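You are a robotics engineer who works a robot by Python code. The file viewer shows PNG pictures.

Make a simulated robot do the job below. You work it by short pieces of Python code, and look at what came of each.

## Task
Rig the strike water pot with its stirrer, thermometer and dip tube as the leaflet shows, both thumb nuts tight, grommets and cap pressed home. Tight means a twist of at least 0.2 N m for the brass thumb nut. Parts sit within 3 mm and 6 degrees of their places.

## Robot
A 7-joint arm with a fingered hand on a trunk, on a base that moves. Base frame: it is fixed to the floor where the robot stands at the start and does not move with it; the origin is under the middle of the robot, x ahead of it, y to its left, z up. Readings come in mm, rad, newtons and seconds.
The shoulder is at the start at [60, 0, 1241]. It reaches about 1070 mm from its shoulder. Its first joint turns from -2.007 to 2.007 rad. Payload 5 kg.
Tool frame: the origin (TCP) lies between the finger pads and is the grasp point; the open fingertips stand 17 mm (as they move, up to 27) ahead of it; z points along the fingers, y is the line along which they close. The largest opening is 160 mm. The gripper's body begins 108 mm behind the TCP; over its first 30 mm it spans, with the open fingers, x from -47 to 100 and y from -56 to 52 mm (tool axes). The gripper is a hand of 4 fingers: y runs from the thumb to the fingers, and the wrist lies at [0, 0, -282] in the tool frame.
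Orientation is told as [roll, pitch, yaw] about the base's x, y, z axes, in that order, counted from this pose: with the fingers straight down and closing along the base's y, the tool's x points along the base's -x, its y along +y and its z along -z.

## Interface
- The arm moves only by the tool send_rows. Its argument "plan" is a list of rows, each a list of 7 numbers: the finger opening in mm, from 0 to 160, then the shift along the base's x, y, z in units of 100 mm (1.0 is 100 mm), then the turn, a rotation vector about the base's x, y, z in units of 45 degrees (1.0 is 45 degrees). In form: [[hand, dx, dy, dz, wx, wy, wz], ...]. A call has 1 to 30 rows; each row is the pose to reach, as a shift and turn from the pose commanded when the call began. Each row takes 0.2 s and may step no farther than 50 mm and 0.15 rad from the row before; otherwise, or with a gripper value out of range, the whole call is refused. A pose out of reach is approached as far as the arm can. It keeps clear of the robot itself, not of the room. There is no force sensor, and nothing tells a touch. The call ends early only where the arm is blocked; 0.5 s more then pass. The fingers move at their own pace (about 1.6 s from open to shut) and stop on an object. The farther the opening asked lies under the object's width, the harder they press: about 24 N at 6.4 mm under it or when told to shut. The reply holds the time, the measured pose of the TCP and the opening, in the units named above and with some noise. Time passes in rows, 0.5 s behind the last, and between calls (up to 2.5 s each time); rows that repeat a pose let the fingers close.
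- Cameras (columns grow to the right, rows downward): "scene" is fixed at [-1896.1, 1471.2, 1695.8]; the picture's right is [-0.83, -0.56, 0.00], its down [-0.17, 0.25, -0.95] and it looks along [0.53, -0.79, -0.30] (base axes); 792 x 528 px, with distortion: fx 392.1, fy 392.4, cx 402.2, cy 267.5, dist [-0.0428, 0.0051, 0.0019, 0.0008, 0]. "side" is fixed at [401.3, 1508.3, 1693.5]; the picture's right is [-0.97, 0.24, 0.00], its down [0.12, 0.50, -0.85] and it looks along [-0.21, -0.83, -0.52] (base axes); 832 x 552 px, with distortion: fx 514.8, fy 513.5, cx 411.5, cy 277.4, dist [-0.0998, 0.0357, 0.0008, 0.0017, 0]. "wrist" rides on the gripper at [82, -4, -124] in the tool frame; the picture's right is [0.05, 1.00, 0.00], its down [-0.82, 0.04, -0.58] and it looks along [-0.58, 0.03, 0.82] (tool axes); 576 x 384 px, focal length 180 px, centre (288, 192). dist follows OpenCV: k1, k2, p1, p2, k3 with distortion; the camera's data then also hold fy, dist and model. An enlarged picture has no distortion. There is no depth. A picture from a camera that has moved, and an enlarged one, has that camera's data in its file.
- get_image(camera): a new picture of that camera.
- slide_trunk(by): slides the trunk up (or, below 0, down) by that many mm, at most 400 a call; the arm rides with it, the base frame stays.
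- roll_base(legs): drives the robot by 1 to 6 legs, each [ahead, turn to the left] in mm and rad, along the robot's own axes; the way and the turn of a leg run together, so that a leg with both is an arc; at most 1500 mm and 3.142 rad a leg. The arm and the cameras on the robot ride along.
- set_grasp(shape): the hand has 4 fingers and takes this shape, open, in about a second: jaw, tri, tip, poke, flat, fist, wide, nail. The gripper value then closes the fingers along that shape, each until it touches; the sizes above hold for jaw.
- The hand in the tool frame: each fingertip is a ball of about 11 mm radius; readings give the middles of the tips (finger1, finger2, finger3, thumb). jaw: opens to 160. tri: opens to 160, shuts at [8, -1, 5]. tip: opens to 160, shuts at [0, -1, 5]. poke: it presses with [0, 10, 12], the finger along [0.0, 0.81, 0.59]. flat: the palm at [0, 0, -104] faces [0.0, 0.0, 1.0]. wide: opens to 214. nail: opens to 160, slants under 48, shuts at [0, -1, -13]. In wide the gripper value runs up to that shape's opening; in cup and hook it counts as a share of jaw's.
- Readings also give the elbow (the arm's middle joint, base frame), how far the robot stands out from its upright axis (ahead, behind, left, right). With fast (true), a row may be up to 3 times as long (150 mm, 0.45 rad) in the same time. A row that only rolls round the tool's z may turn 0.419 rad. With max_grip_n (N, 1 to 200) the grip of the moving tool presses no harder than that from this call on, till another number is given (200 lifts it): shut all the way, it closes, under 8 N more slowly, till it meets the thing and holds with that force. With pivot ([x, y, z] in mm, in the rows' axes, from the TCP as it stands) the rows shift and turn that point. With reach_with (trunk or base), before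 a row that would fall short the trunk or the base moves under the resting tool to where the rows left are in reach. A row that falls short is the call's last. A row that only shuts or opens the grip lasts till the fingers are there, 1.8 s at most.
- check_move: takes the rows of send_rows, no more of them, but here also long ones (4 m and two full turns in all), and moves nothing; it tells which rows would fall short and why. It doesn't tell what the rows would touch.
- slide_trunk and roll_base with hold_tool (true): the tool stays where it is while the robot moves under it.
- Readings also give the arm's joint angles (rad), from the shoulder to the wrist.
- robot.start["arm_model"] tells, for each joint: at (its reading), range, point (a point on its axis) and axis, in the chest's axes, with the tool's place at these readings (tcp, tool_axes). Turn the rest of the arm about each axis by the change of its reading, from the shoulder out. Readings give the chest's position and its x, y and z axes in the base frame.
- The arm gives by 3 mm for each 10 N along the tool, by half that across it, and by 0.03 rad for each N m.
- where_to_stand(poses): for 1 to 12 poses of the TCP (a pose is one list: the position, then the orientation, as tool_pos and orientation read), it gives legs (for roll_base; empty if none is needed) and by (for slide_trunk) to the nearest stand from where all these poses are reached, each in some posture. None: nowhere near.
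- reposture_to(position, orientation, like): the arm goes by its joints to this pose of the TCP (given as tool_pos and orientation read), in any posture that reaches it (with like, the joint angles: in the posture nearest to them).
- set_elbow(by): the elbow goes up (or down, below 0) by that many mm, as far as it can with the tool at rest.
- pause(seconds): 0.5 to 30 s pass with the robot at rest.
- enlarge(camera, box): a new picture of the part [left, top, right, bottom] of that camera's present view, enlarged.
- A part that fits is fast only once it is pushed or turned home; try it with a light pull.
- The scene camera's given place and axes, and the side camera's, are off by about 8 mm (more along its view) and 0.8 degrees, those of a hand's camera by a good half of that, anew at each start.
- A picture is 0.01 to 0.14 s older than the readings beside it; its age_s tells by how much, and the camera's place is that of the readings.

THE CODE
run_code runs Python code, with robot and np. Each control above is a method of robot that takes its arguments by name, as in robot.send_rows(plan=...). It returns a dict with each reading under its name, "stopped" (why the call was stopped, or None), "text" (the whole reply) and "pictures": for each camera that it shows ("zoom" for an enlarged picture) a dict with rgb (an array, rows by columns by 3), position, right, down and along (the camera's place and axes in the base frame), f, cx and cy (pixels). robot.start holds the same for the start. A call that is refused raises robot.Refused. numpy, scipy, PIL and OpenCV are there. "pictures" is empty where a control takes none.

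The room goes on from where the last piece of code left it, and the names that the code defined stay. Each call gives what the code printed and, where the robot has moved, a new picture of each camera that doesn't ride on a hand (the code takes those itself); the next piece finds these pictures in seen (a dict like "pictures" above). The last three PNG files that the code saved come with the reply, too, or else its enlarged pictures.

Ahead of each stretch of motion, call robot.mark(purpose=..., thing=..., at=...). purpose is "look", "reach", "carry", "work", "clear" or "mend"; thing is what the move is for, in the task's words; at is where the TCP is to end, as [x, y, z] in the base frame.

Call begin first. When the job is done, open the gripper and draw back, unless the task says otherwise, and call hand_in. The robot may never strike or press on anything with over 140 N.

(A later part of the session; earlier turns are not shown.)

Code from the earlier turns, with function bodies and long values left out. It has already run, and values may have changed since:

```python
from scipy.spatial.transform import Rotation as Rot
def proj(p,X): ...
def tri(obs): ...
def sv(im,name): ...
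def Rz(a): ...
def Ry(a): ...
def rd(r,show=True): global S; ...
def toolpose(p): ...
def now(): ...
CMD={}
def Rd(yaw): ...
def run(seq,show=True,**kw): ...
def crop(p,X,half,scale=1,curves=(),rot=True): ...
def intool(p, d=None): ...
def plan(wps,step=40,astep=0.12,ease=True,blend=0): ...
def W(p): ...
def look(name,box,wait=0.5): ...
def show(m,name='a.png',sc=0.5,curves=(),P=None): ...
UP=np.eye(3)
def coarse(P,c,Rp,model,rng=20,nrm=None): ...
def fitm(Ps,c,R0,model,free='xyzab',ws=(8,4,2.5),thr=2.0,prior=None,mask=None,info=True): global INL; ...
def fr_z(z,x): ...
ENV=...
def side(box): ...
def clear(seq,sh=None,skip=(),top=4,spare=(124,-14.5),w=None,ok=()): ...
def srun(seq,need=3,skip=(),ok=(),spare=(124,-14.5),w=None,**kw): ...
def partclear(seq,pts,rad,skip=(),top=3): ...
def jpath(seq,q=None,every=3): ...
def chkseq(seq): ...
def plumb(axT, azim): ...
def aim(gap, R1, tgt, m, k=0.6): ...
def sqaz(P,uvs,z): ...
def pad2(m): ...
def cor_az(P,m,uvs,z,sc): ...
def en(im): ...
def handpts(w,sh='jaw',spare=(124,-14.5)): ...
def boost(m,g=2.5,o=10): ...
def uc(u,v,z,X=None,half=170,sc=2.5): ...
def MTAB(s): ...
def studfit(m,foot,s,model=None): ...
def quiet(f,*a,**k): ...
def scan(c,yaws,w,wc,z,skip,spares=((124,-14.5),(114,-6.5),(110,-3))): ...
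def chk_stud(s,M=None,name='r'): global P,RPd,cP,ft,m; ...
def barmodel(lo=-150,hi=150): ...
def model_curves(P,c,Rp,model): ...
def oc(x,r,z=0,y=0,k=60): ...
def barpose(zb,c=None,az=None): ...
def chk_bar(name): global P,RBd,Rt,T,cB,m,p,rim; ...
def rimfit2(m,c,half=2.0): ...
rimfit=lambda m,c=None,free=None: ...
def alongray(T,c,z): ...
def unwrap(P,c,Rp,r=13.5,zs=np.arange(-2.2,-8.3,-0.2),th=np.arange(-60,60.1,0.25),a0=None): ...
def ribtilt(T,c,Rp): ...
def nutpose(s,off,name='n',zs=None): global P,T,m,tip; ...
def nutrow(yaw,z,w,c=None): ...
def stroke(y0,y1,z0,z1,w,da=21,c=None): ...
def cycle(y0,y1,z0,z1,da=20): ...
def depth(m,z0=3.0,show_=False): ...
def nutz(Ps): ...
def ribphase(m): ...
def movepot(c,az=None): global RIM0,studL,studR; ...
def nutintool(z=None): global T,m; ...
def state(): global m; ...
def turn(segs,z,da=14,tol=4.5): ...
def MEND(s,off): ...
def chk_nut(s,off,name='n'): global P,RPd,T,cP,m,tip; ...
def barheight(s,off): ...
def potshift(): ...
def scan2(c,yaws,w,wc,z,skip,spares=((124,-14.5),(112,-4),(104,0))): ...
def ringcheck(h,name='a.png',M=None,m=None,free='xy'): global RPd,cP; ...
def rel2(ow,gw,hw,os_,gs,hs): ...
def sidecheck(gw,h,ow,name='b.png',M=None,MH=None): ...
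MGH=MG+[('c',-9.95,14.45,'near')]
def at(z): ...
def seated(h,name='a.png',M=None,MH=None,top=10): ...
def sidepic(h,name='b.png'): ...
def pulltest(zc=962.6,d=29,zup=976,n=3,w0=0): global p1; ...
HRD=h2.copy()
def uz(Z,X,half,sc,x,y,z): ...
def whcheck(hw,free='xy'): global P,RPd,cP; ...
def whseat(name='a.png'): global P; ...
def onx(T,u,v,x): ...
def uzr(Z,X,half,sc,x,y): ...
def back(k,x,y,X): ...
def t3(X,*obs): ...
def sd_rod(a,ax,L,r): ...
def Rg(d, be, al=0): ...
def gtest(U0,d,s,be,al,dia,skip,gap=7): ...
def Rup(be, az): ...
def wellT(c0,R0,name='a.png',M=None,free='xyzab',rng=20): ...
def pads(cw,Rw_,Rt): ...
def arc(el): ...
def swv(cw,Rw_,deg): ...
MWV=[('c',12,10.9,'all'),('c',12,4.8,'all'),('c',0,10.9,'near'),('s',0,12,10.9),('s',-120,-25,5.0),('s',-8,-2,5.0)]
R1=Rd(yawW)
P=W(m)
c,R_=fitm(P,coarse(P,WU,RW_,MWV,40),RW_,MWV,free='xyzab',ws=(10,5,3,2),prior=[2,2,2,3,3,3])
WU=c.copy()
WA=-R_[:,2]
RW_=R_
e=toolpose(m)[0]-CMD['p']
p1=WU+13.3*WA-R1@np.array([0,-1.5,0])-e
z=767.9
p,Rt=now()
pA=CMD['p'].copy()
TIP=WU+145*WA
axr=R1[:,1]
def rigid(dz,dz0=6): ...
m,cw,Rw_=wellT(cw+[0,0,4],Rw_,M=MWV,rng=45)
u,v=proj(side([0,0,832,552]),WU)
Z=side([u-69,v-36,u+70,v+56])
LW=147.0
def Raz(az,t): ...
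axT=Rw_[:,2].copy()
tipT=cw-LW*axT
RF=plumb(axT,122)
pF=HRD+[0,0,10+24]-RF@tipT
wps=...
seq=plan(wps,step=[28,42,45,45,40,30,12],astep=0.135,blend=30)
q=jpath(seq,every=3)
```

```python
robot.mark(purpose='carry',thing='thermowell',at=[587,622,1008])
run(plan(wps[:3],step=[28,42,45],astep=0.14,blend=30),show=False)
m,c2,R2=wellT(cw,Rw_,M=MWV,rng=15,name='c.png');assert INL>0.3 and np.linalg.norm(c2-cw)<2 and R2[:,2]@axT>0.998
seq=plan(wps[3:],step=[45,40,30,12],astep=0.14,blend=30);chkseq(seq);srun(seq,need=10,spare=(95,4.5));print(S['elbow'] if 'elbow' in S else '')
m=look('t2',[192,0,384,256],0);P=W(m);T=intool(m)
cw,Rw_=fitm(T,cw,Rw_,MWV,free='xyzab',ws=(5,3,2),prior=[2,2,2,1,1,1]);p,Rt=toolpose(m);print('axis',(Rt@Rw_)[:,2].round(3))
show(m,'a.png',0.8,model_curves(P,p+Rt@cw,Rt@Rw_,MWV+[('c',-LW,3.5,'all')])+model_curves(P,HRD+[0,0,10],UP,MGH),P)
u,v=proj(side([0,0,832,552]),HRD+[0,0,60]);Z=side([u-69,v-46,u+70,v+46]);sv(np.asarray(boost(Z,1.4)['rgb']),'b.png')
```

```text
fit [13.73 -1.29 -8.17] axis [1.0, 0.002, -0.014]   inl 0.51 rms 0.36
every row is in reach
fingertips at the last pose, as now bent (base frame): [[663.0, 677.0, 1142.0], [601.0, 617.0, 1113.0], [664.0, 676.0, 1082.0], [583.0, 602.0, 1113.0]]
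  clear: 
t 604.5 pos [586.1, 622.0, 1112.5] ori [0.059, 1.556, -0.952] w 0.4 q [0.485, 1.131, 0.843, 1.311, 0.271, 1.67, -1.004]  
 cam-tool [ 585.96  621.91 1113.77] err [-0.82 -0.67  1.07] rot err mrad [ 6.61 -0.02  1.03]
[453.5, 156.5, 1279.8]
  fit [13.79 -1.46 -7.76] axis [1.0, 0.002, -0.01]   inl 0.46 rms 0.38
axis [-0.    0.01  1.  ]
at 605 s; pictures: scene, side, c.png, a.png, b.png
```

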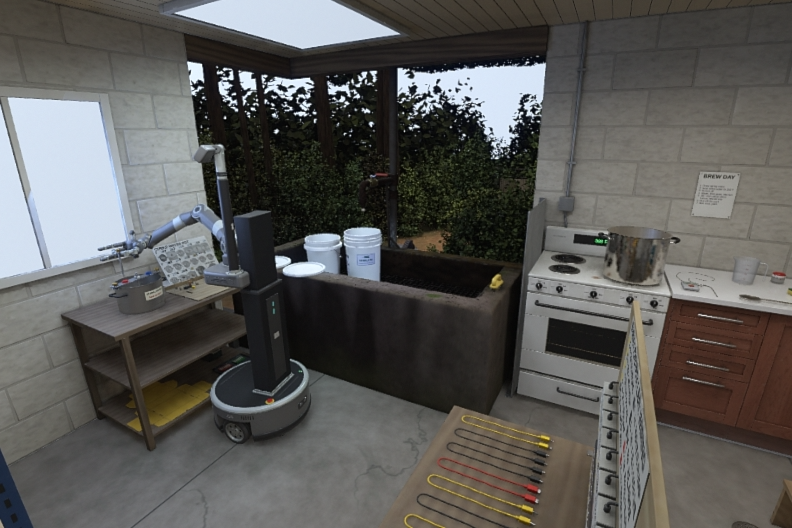

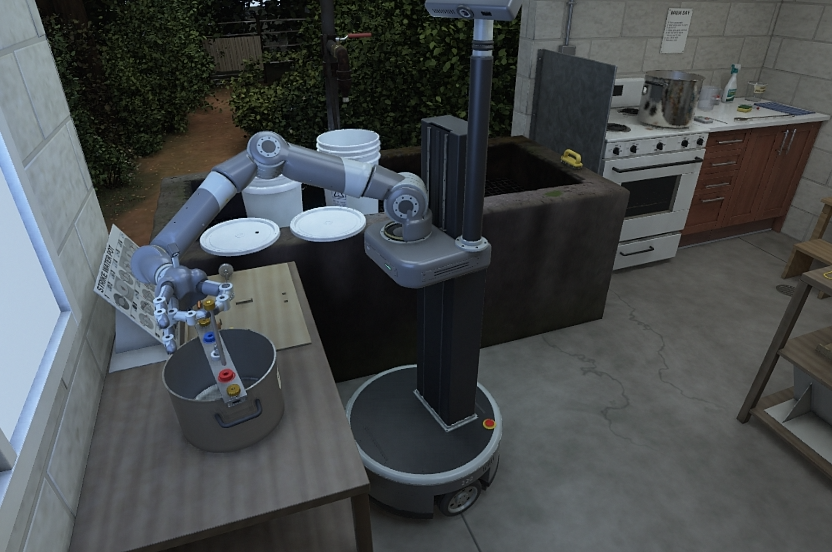

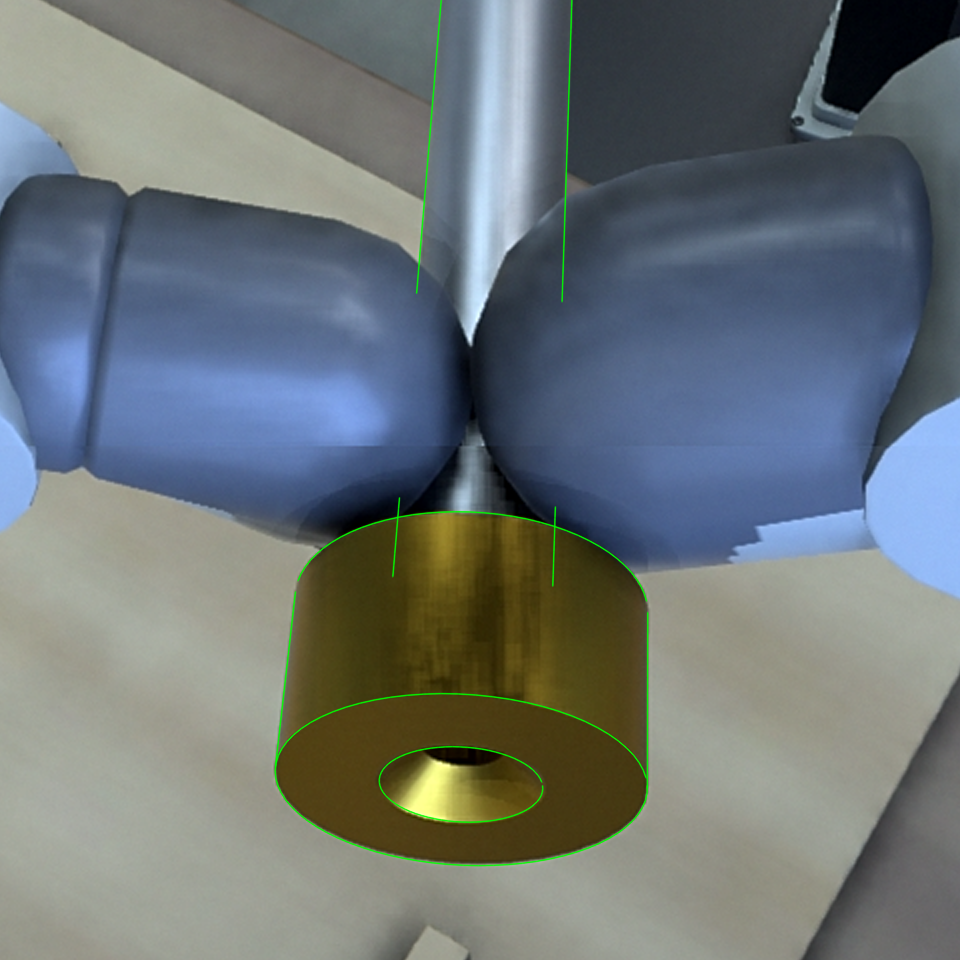

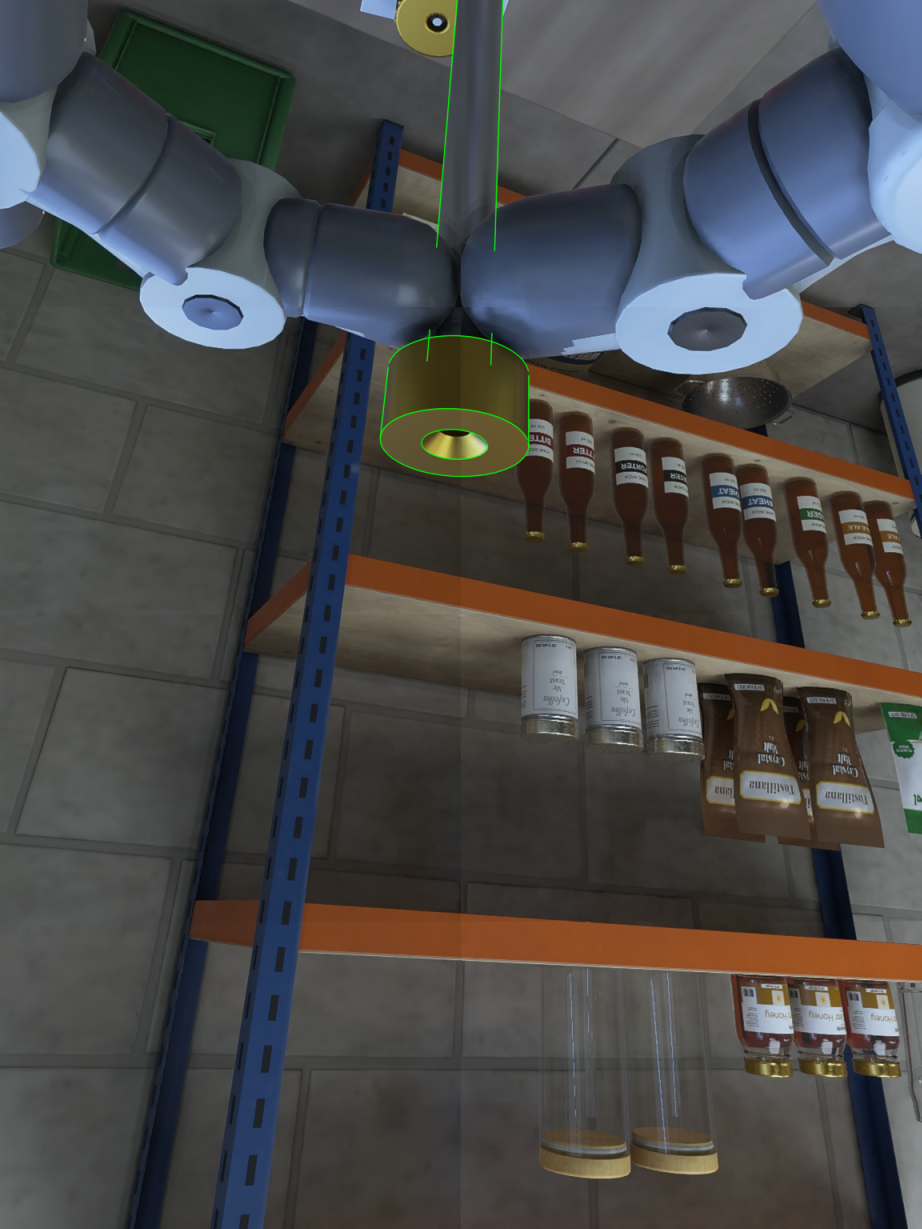

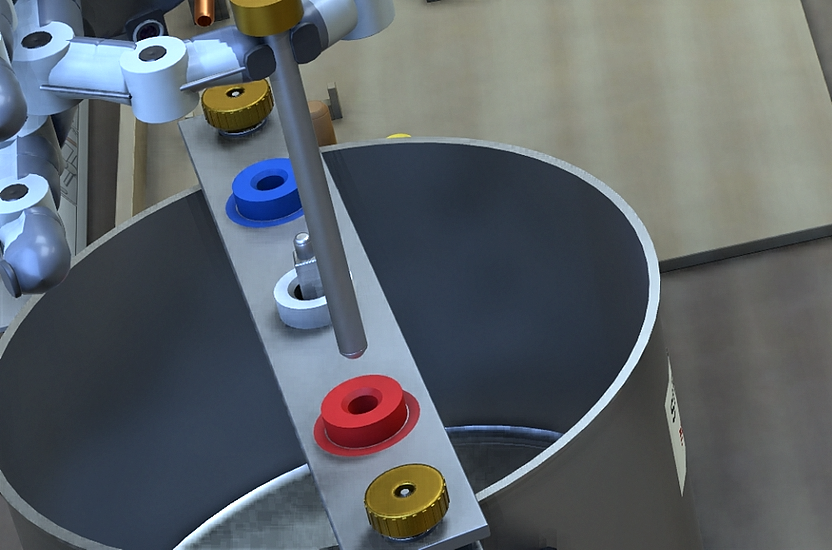

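```python
def rodcheck(cw,Rw_,M,L,r,hole,MH=None,names=('a.png','b.png'),rtip=None,hfree='xy',quietfit=False,sidebox=None):
    MH=MH or MGH
    m=look('h',[240,160,336,384],0);P=W(m);T=intool(m);p,Rt=toolpose(m)
    cw,Rw_=fitm(T,cw,Rw_,M,free='xyzab',ws=(4,2),prior=[2,2,2,1,1,1]);cW=p+Rt@cw;RW=Rt@Rw_;tip=cW-L*RW[:,2]
    h,_=fitm(P,coarse(P,hole,UP,MH,14),UP,MH,free=hfree,ws=(3,2))
    print('  wrist: tip-hole',(tip-h).round(2),'axis',RW[:,2].round(3).tolist())
    TM=[('s',-L+4,-L+45,r),('c',-L+2,r,'near')]
    a=crop(boost(P,1.4),(tip+h)/2,110,4,model_curves(P,cW,RW,TM)+model_curves(P,h,UP,MH)+[tip,h])
    u,v=proj(side([0,0,832,552]),h+[0,0,45]);Z=side([u-69,v-46,u+70,v+46])
    hs,_=fitm(Z,coarse(Z,h,UP,MH,10),UP,MH,free='xy',ws=(3,2));off=hs-h
    MS=[('s',-L+4,-L+90,r)];c2,_=fitm(Z,cW+off,RW,MS,free='x',ws=(5,3,2));print('  side: rod is off by x',(c2-cW-off)[0].round(2))
    b=crop(boost(Z,1.4),(tip+h)/2+off,55,8,model_curves(Z,cW+off,RW,TM)+model_curves(Z,hs,UP,MH)+[tip+off],rot=False)
    sv(np.hstack([a,b]),names[0]);return m,cw,Rw_,h,tip
MWV=[('c',12,10.9,'all'),('c',12,4.8,'all'),('c',0,10.9,'near'),('s',0,12,10.9),('s',-141,-90,5.0),('s',-90,-25,5.0)]
m,cw,Rw_,hr,tip=rodcheck(cw,Rw_,MWV,LW,5.0,HRD+[0,0,10])
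```

```text
fit [13.86 -1.48 -7.74] axis [1.0, 0.003, -0.017]   inl 0.55 rms 0.35
  fit [590.85 612.09 955.4 ] axis [0.0, 0.0, 1.0]   inl 0.70 rms 0.35
  wrist: tip-hole [-2.5   2.79 25.34] axis [0.002, -0.001, 1.0]
  fit [592.55 613.17 955.4 ] axis [0.0, 0.0, 1.0]   inl 0.86 rms 0.22
  fit [ 590.17  615.81 1127.74] axis [0.002, -0.001, 1.0]   inl 0.65 rms 0.50
  side: rod is off by x -0.22
at 605 s; pictures: a.png
```

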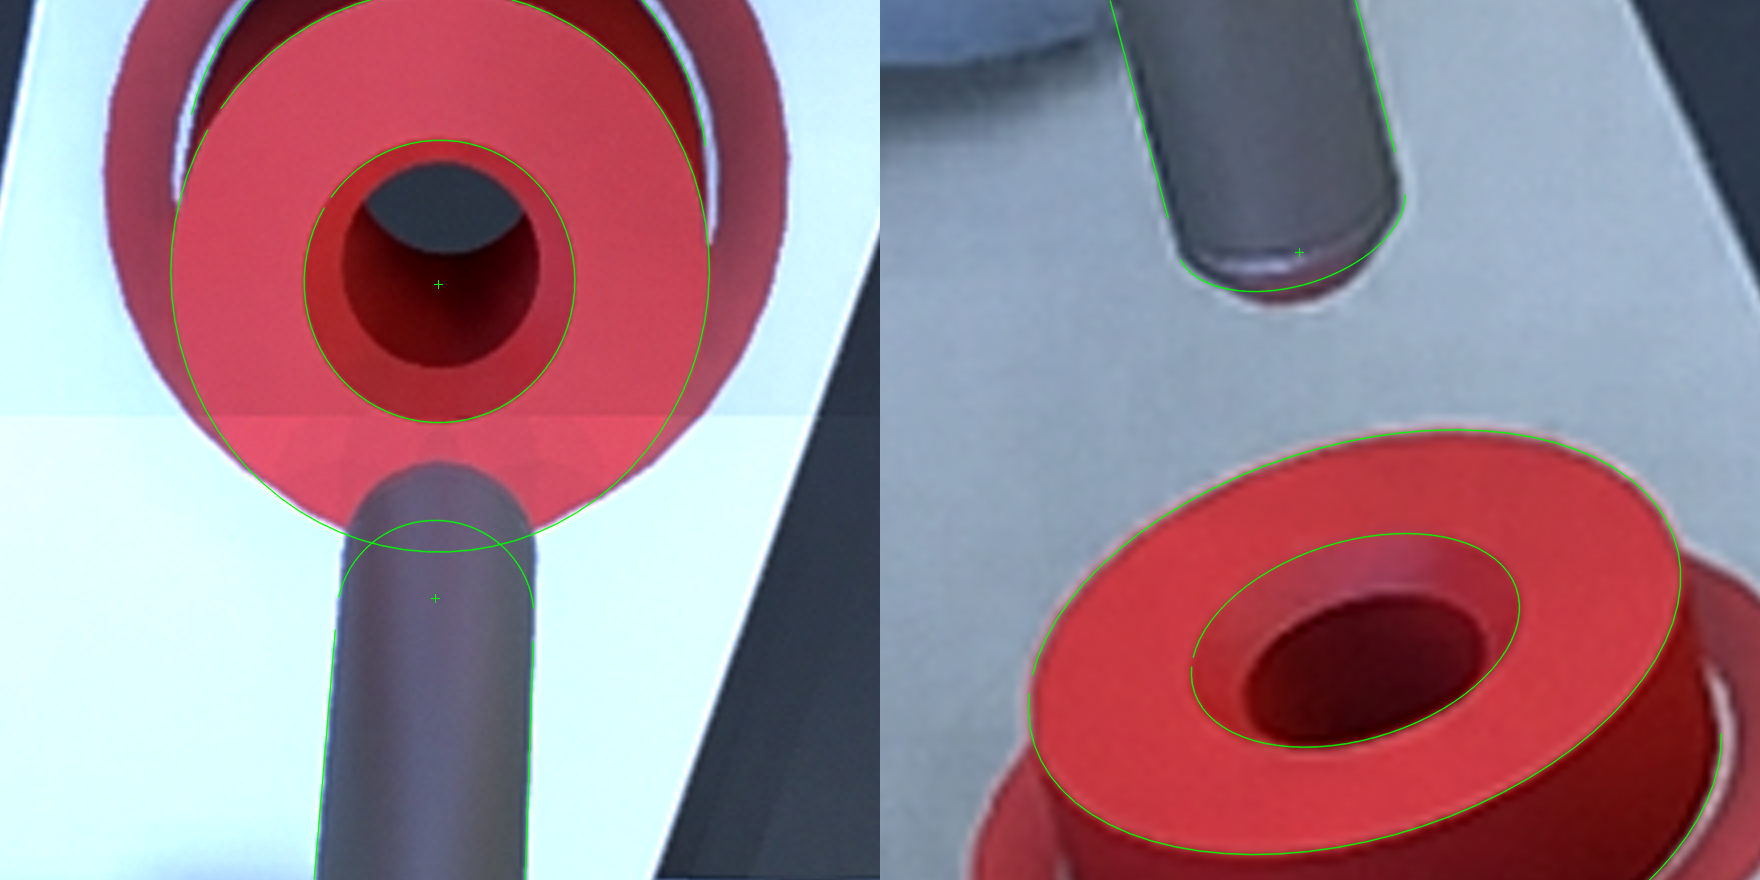

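```python
P=W(m);p,Rt=toolpose(m);RWw=Rt@Rw_;sh=tip+2*RWw[:,2]
u,v=proj(side([0,0,832,552]),hr+[0,0,45]);Z=side([u-69,v-46,u+70,v+46]);hs,_=fitm(Z,coarse(Z,hr,UP,MGH,10),UP,MGH,free='xy',ws=(3,2));off=hs-hr
def tritip(sh,dw,dz_):
    # sh: model point; dw, dz_: where the real point lies from it, in pixels of the wrist (rotated) and side pictures
    a=proj(P,sh)-np.array(dw);b=proj(Z,sh+off)+np.array(dz_);Zs=dict(Z);Zs['position']=Z['position']-off
    X,r_=tri([(P,*a),(Zs,*b)]);print('  point',X.round(2),'miss',np.round(r_,2),'moved',(X-sh).round(2));return X
X=tritip(sh,(2/4,-59/4),(-3/8,-12/8));print('shoulder-hole',X-hr)
cW=p+Rt@cw;ax=(cW-X)/np.linalg.norm(cW-X);print('axis',ax.round(4).tolist(),'L to shoulder',np.linalg.norm(cW-X))
sv(np.zeros((8,8,3),np.uint8),'a.png')
```

```text
fit [592.54 613.18 955.4 ] axis [0.0, 0.0, 1.0]   inl 0.87 rms 0.22
  point [589.23 612.72 981.59] miss [0.41 0.41] moved [ 0.87 -2.15 -1.15]
shoulder-hole [-1.62  0.63 26.19]
axis [-0.0037, 0.0137, 0.9999] L to shoulder 146.16619982215062
at 605 s; pictures: a.png
```

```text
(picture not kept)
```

```python
shT=(X-p)@Rt;axT=ax@Rt;LS=146.2
e=p-CMD['p'];Re=Rot.from_matrix(Rt@CMD['R'].T).as_rotvec()
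RF=Rot.from_rotvec(-0.7*Re).as_matrix()@plumb(axT,122)
pT=hr+[0,0,4.5]-plumb(axT,122)@shT-0.7*e
srun(plan([(pT+[0,0,8],RF,0),(pT,RF,0)],step=8),need=10,spare=(95,4.5))
def tipview(shT,axT,r,hole,MH=None,name='a.png',zc=45):
    global P,Z,off
    MH=MH or MGH
    m=look('h',[240,224,336,352],0);P=W(m);p,Rt=toolpose(m);sh=p+Rt@shT;RW=fr_z(Rt@axT,[1,0,0])
    h,_=fitm(P,coarse(P,hole,UP,MH,14),UP,MH,free='xy',ws=(3,2));print('  shoulder-hole',(sh-h).round(2),'axis',RW[:,2].round(4).tolist())
    d0=max(0,h[2]-sh[2]);TM=[('s',d0,d0+30,r),('c',d0,r,'near')]
    a=crop(boost(P,1.4),h+[0,0,4],110,4,model_curves(P,sh,RW,TM)+model_curves(P,h,UP,MH))
    u,v=proj(side([0,0,832,552]),h+[0,0,zc]);Z=side([u-69,v-46,u+70,v+46])
    hs,_=fitm(Z,coarse(Z,h,UP,MH,10),UP,MH,free='xy',ws=(3,2));off=hs-h
    b=crop(boost(Z,1.4),hs+[0,0,4],55,8,model_curves(Z,sh+off,RW,TM)+model_curves(Z,hs,UP,MH),rot=False)
    sv(np.hstack([a,b]),name);return m,h,sh
m,hr,sh=tipview(shT,axT,5,hr)
```

```text
clear: 
t 605.8 pos [590.2, 619.6, 1090.8] ori [0.108, 1.562, -0.906] w 0.4 q [0.48, 1.173, 0.834, 1.297, 0.257, 1.67, -1.028]  
 cam-tool [ 589.14  620.44 1090.72] err [ 0.49  0.51 -0.73] rot err mrad [-4.19  1.67 -0.42]
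  fit [591.6  611.66 955.4 ] axis [0.0, 0.0, 1.0]   inl 0.45 rms 0.33
  shoulder-hole [0.08 0.25 3.09] axis [0.0017, 0.0088, 1.0]
  fit [592.56 613.16 955.4 ] axis [0.0, 0.0, 1.0]   inl 0.74 rms 0.24
at 606 s; pictures: scene, side, a.png
```

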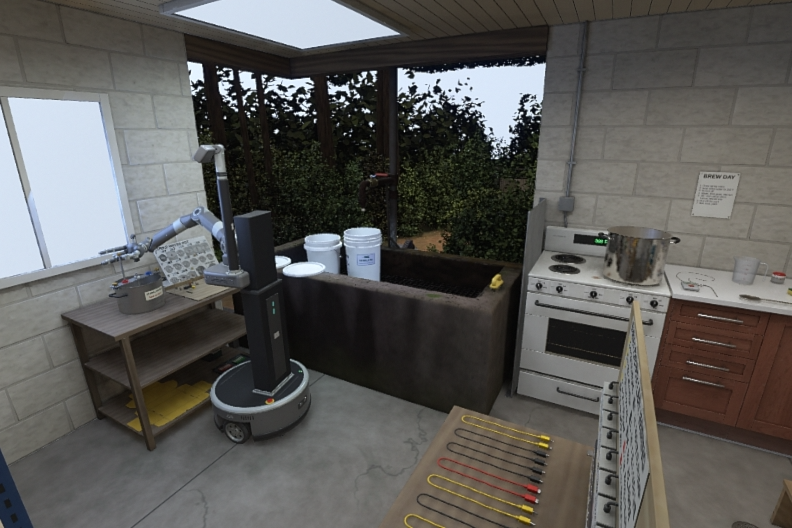

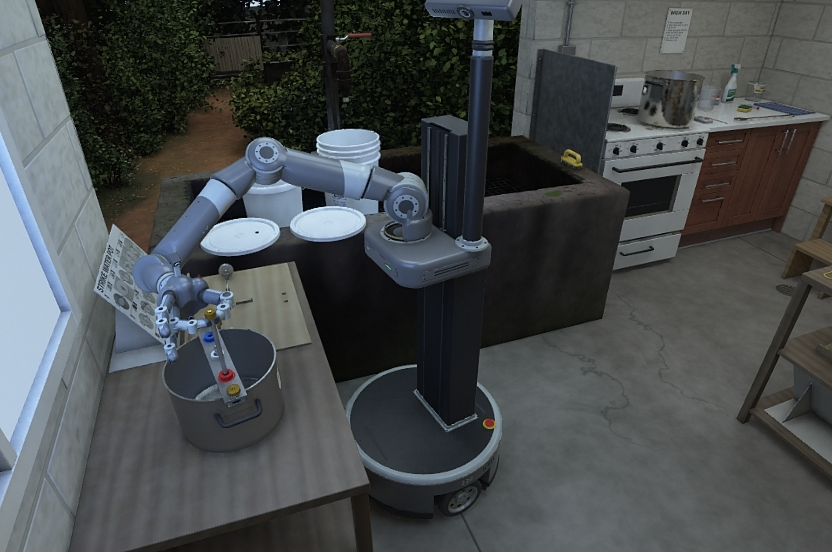

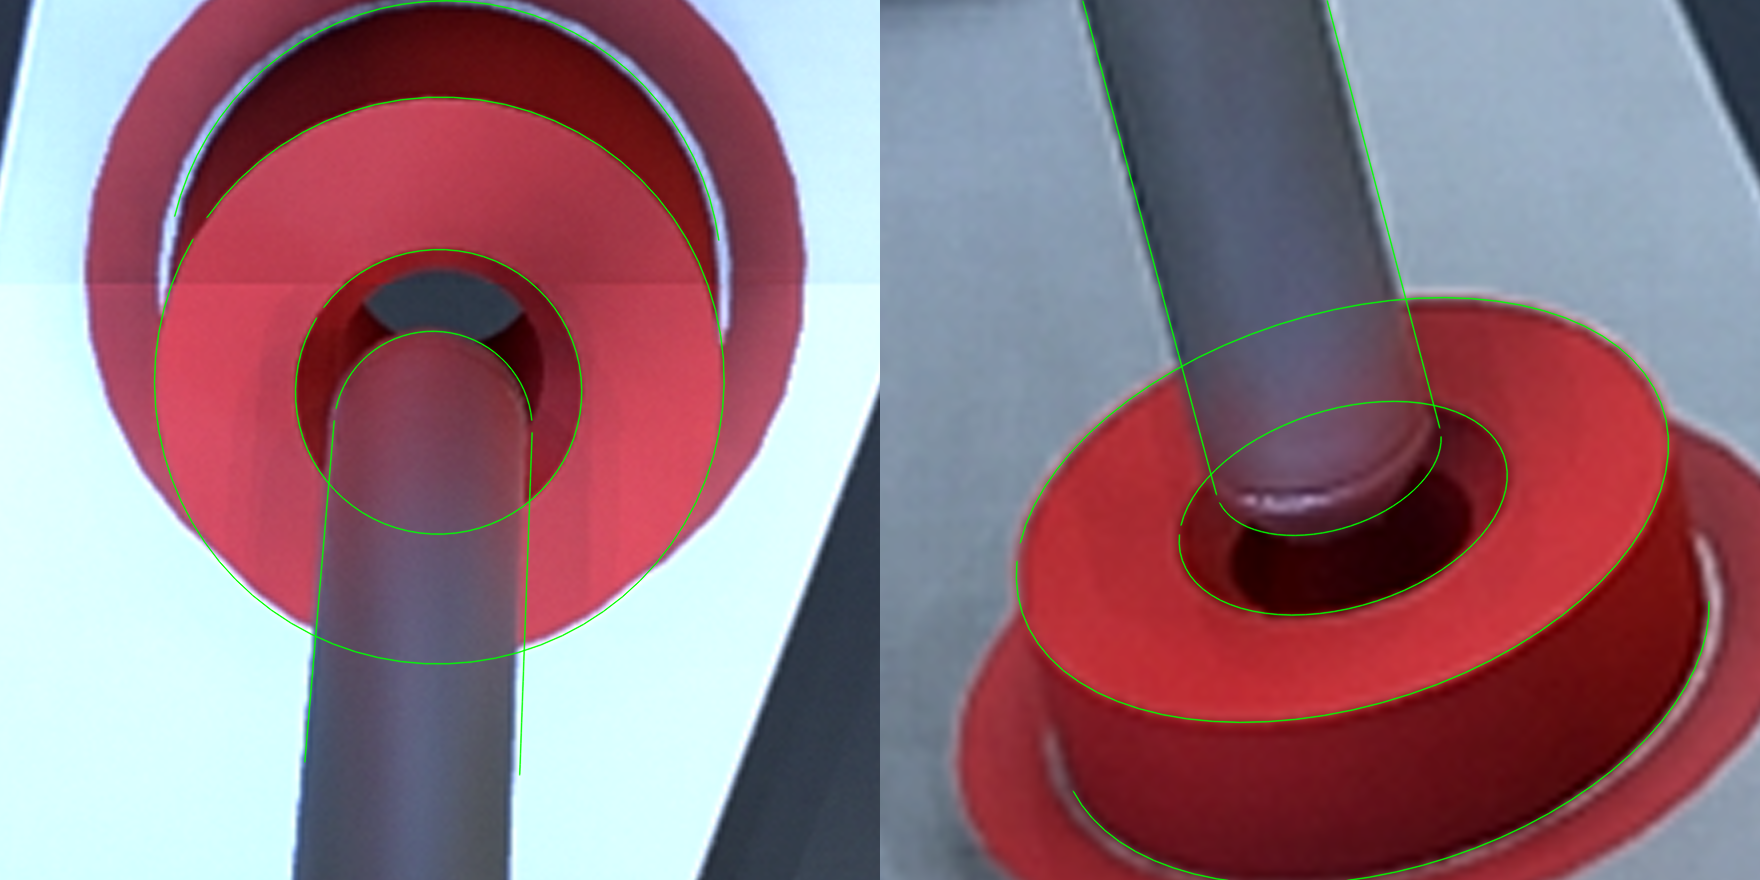

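```python
print(CMD, shT, axT, hr)
side([330,100,430,200])
```

```text
{'p': array([ 588.65,  619.93, 1091.45]), 'R': array([[-0.01,  0.85, -0.53],
       [ 0.  ,  0.53,  0.85],
       [ 1.  ,  0.  , -0.01]]), 'w': 0.0, 'yaw': 278} [-132.3    -2.3    -7.55] [ 1.    0.01 -0.  ] [591.6  611.66 955.4 ]
at 606 s; pictures: 2773_zoom.png
```

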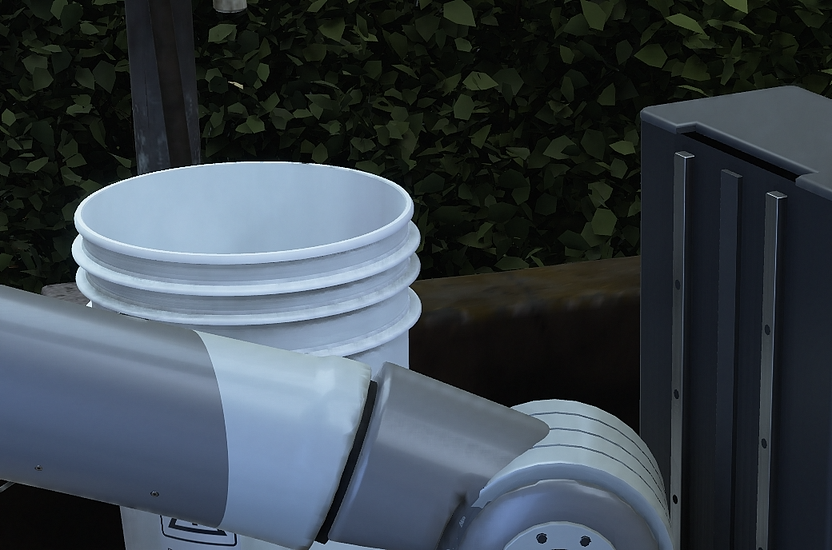

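```python
m,h,sh=tipview(shT,axT,5,hr)
Z2=side([0,0,832,552]);u,v=proj(Z2,[600,580,1020]);Z2=side([u-150,v-100,u+150,v+100]);sv(Z2['rgb'],'b.png')
```

```text
fit [591.59 611.69 955.4 ] axis [0.0, 0.0, 1.0]   inl 0.47 rms 0.41
  shoulder-hole [0.09 0.22 3.09] axis [0.0017, 0.0088, 1.0]
  fit [592.55 613.16 955.4 ] axis [0.0, 0.0, 1.0]   inl 0.74 rms 0.24
at 606 s; pictures: a.png, b.png
```

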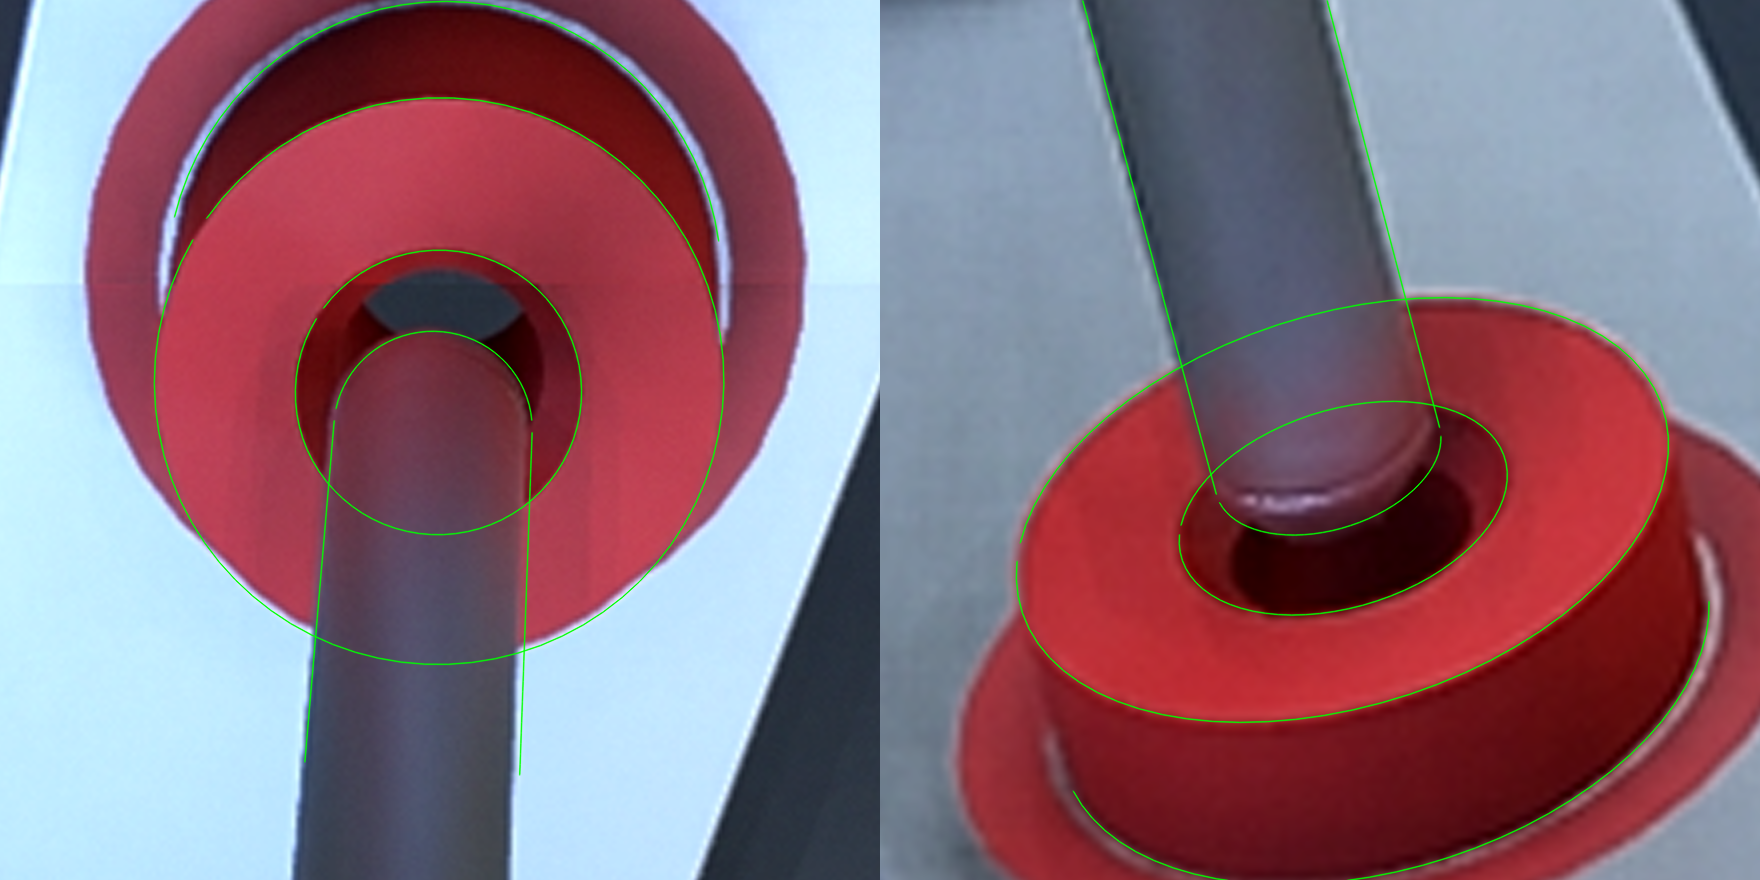

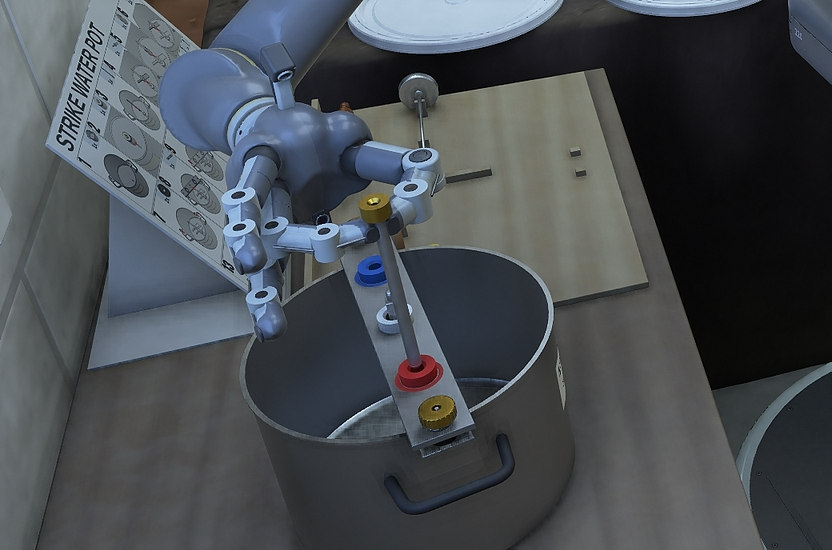

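```python
p0=CMD['p'].copy();ax=np.array([0.0017,0.0088,1.0])
robot.mark(purpose='carry',thing='thermowell',at=(p0-ax*81).round(1).tolist())
seq=[(p0+[-0.05,-0.1,0]-ax*d,CMD['R'],0.) for d in (1.5,3,5,7,9.5,12.5,16,20)]
run(seq)
m,h,sh=tipview(shT,axT,5,hr)
m,c_,R_=wellT(cw,Rw_,'b.png');print(c_,cw,R_[:,2],Rw_[:,2])
```

```text
t 607.7 pos [589.1, 619.4, 1072.7] ori [0.188, 1.564, -0.828] w 0.4 q [0.476, 1.203, 0.826, 1.293, 0.246, 1.663, -1.047]  
 cam-tool [ 588.48  619.02 1070.82] err [-0.08 -0.64 -0.63] rot err mrad [-4.72 -0.64  0.91]
  fit [592.12 610.37 955.4 ] axis [0.0, 0.0, 1.0]   inl 0.38 rms 0.37
  shoulder-hole [ -0.78   0.04 -16.8 ] axis [-0.0006, 0.0093, 1.0]
  fit [592.44 613.33 955.4 ] axis [0.0, 0.0, 1.0]   inl 0.80 rms 0.23
  fit [13.78 -1.51 -7.76] axis [1.0, 0.003, -0.008]   inl 0.48 rms 0.34
[13.78 -1.51 -7.76] [13.86 -1.48 -7.74] [ 1.    0.   -0.01] [ 1.    0.   -0.02]
at 608 s; pictures: scene, side, a.png, b.png
```

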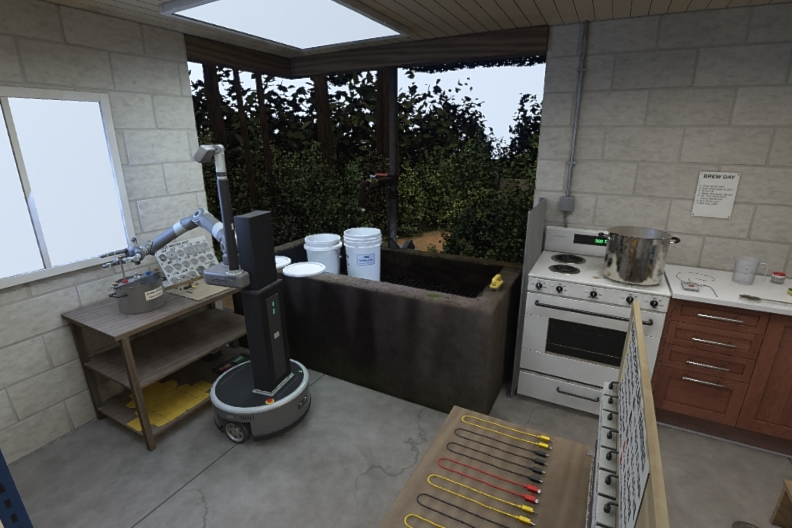

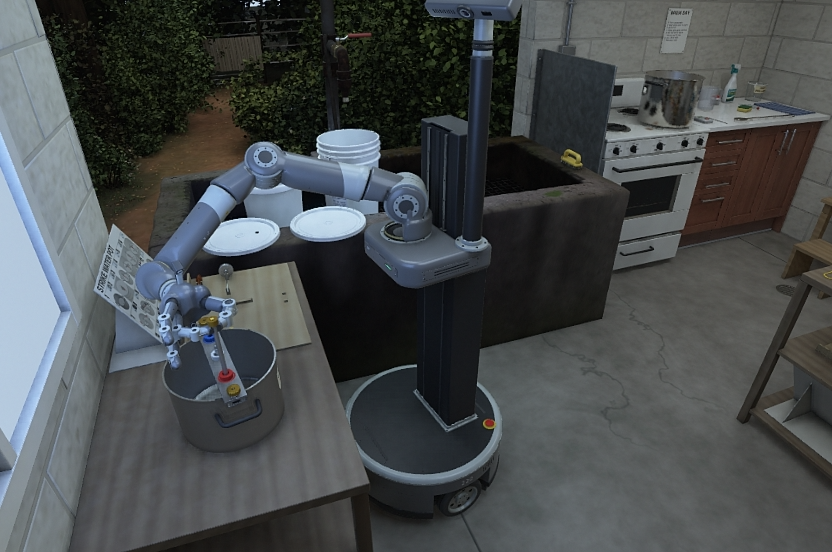

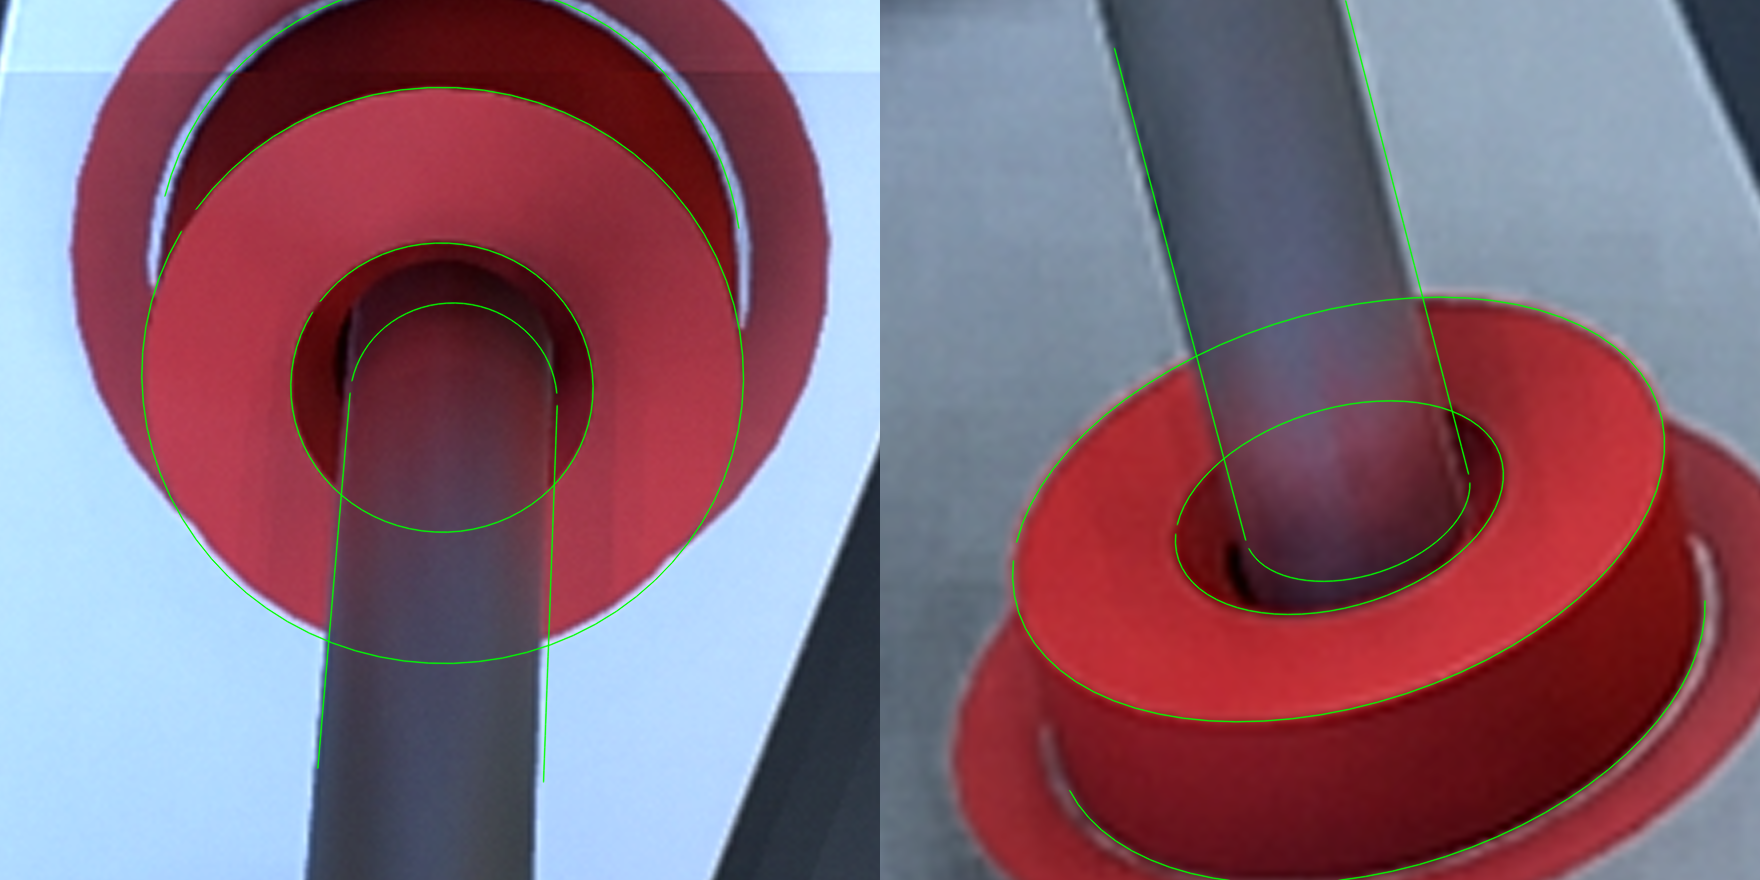

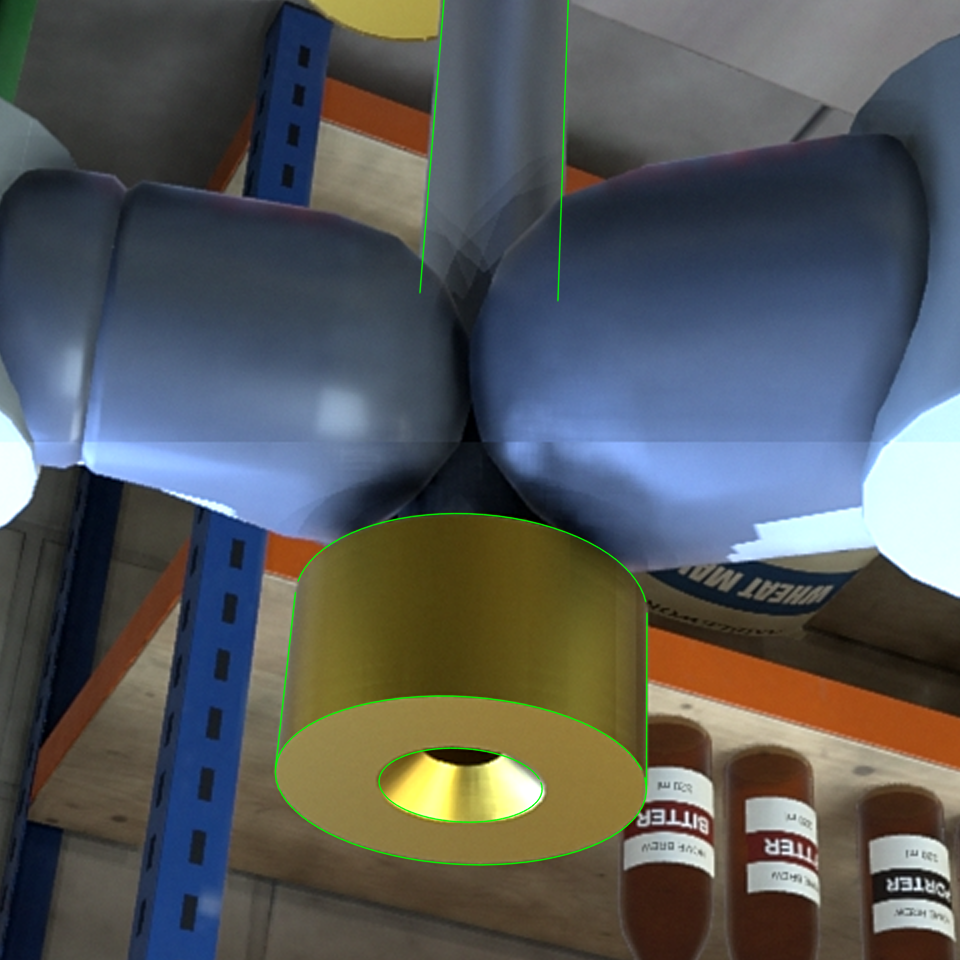

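```python
p1_=CMD['p']+[0.55,0,0]-np.array([0,0.004,1])*59
seq=plan([(CMD['p']+[0.5,0,-6],None,None),(p1_,None,None)],step=10)
print(len(seq),p1_)
srun(seq,need=2.5,spare=(95,4))
m,h,sh=tipview(shT,axT,5,hr)
p,Rt=toolpose(m);a_=Rt@axT;print('at top',(sh+a_*(h[2]-sh[2])/a_[2]-h).round(2))
Z2=side([0,0,832,552]);u,v=proj(Z2,[600,580,980]);Z2=side([u-105,v-70,u+105,v+70]);sv(Z2['rgb'],'b.png');print(S['fingertips'])
```

```text
8 [ 589.11  619.42 1012.45]
  clear: box-bar 9.0@7, body-gblueS 10.6@7, box-gblueS 19.8@7, body-bar 21.0@7
t 609.7 pos [590.4, 618.5, 1013.9] ori [0.132, 1.564, -0.882] w 0.4 q [0.456, 1.304, 0.798, 1.248, 0.208, 1.658, -1.101]  
 cam-tool [ 589.51  620.35 1012.65] err [0.4  0.93 0.2 ] rot err mrad [-3.97  0.13 -1.81]
  fit [592.5  612.14 955.4 ] axis [0.0, 0.0, 1.0]   inl 0.41 rms 0.44
  shoulder-hole [ -0.25  -0.31 -74.98] axis [0.0002, 0.0086, 1.0]
  fit [592.56 613.17 955.4 ] axis [0.0, 0.0, 1.0]   inl 0.74 rms 0.22
at top [-0.24  0.34  0.  ]
[[30.4, 94.7, 5.2], [-0.4, 10.2, -12.3], [-30.1, 94.9, 4.2], [0.8, -12.3, -13.5]]
at 610 s; pictures: scene, side, a.png, b.png
```

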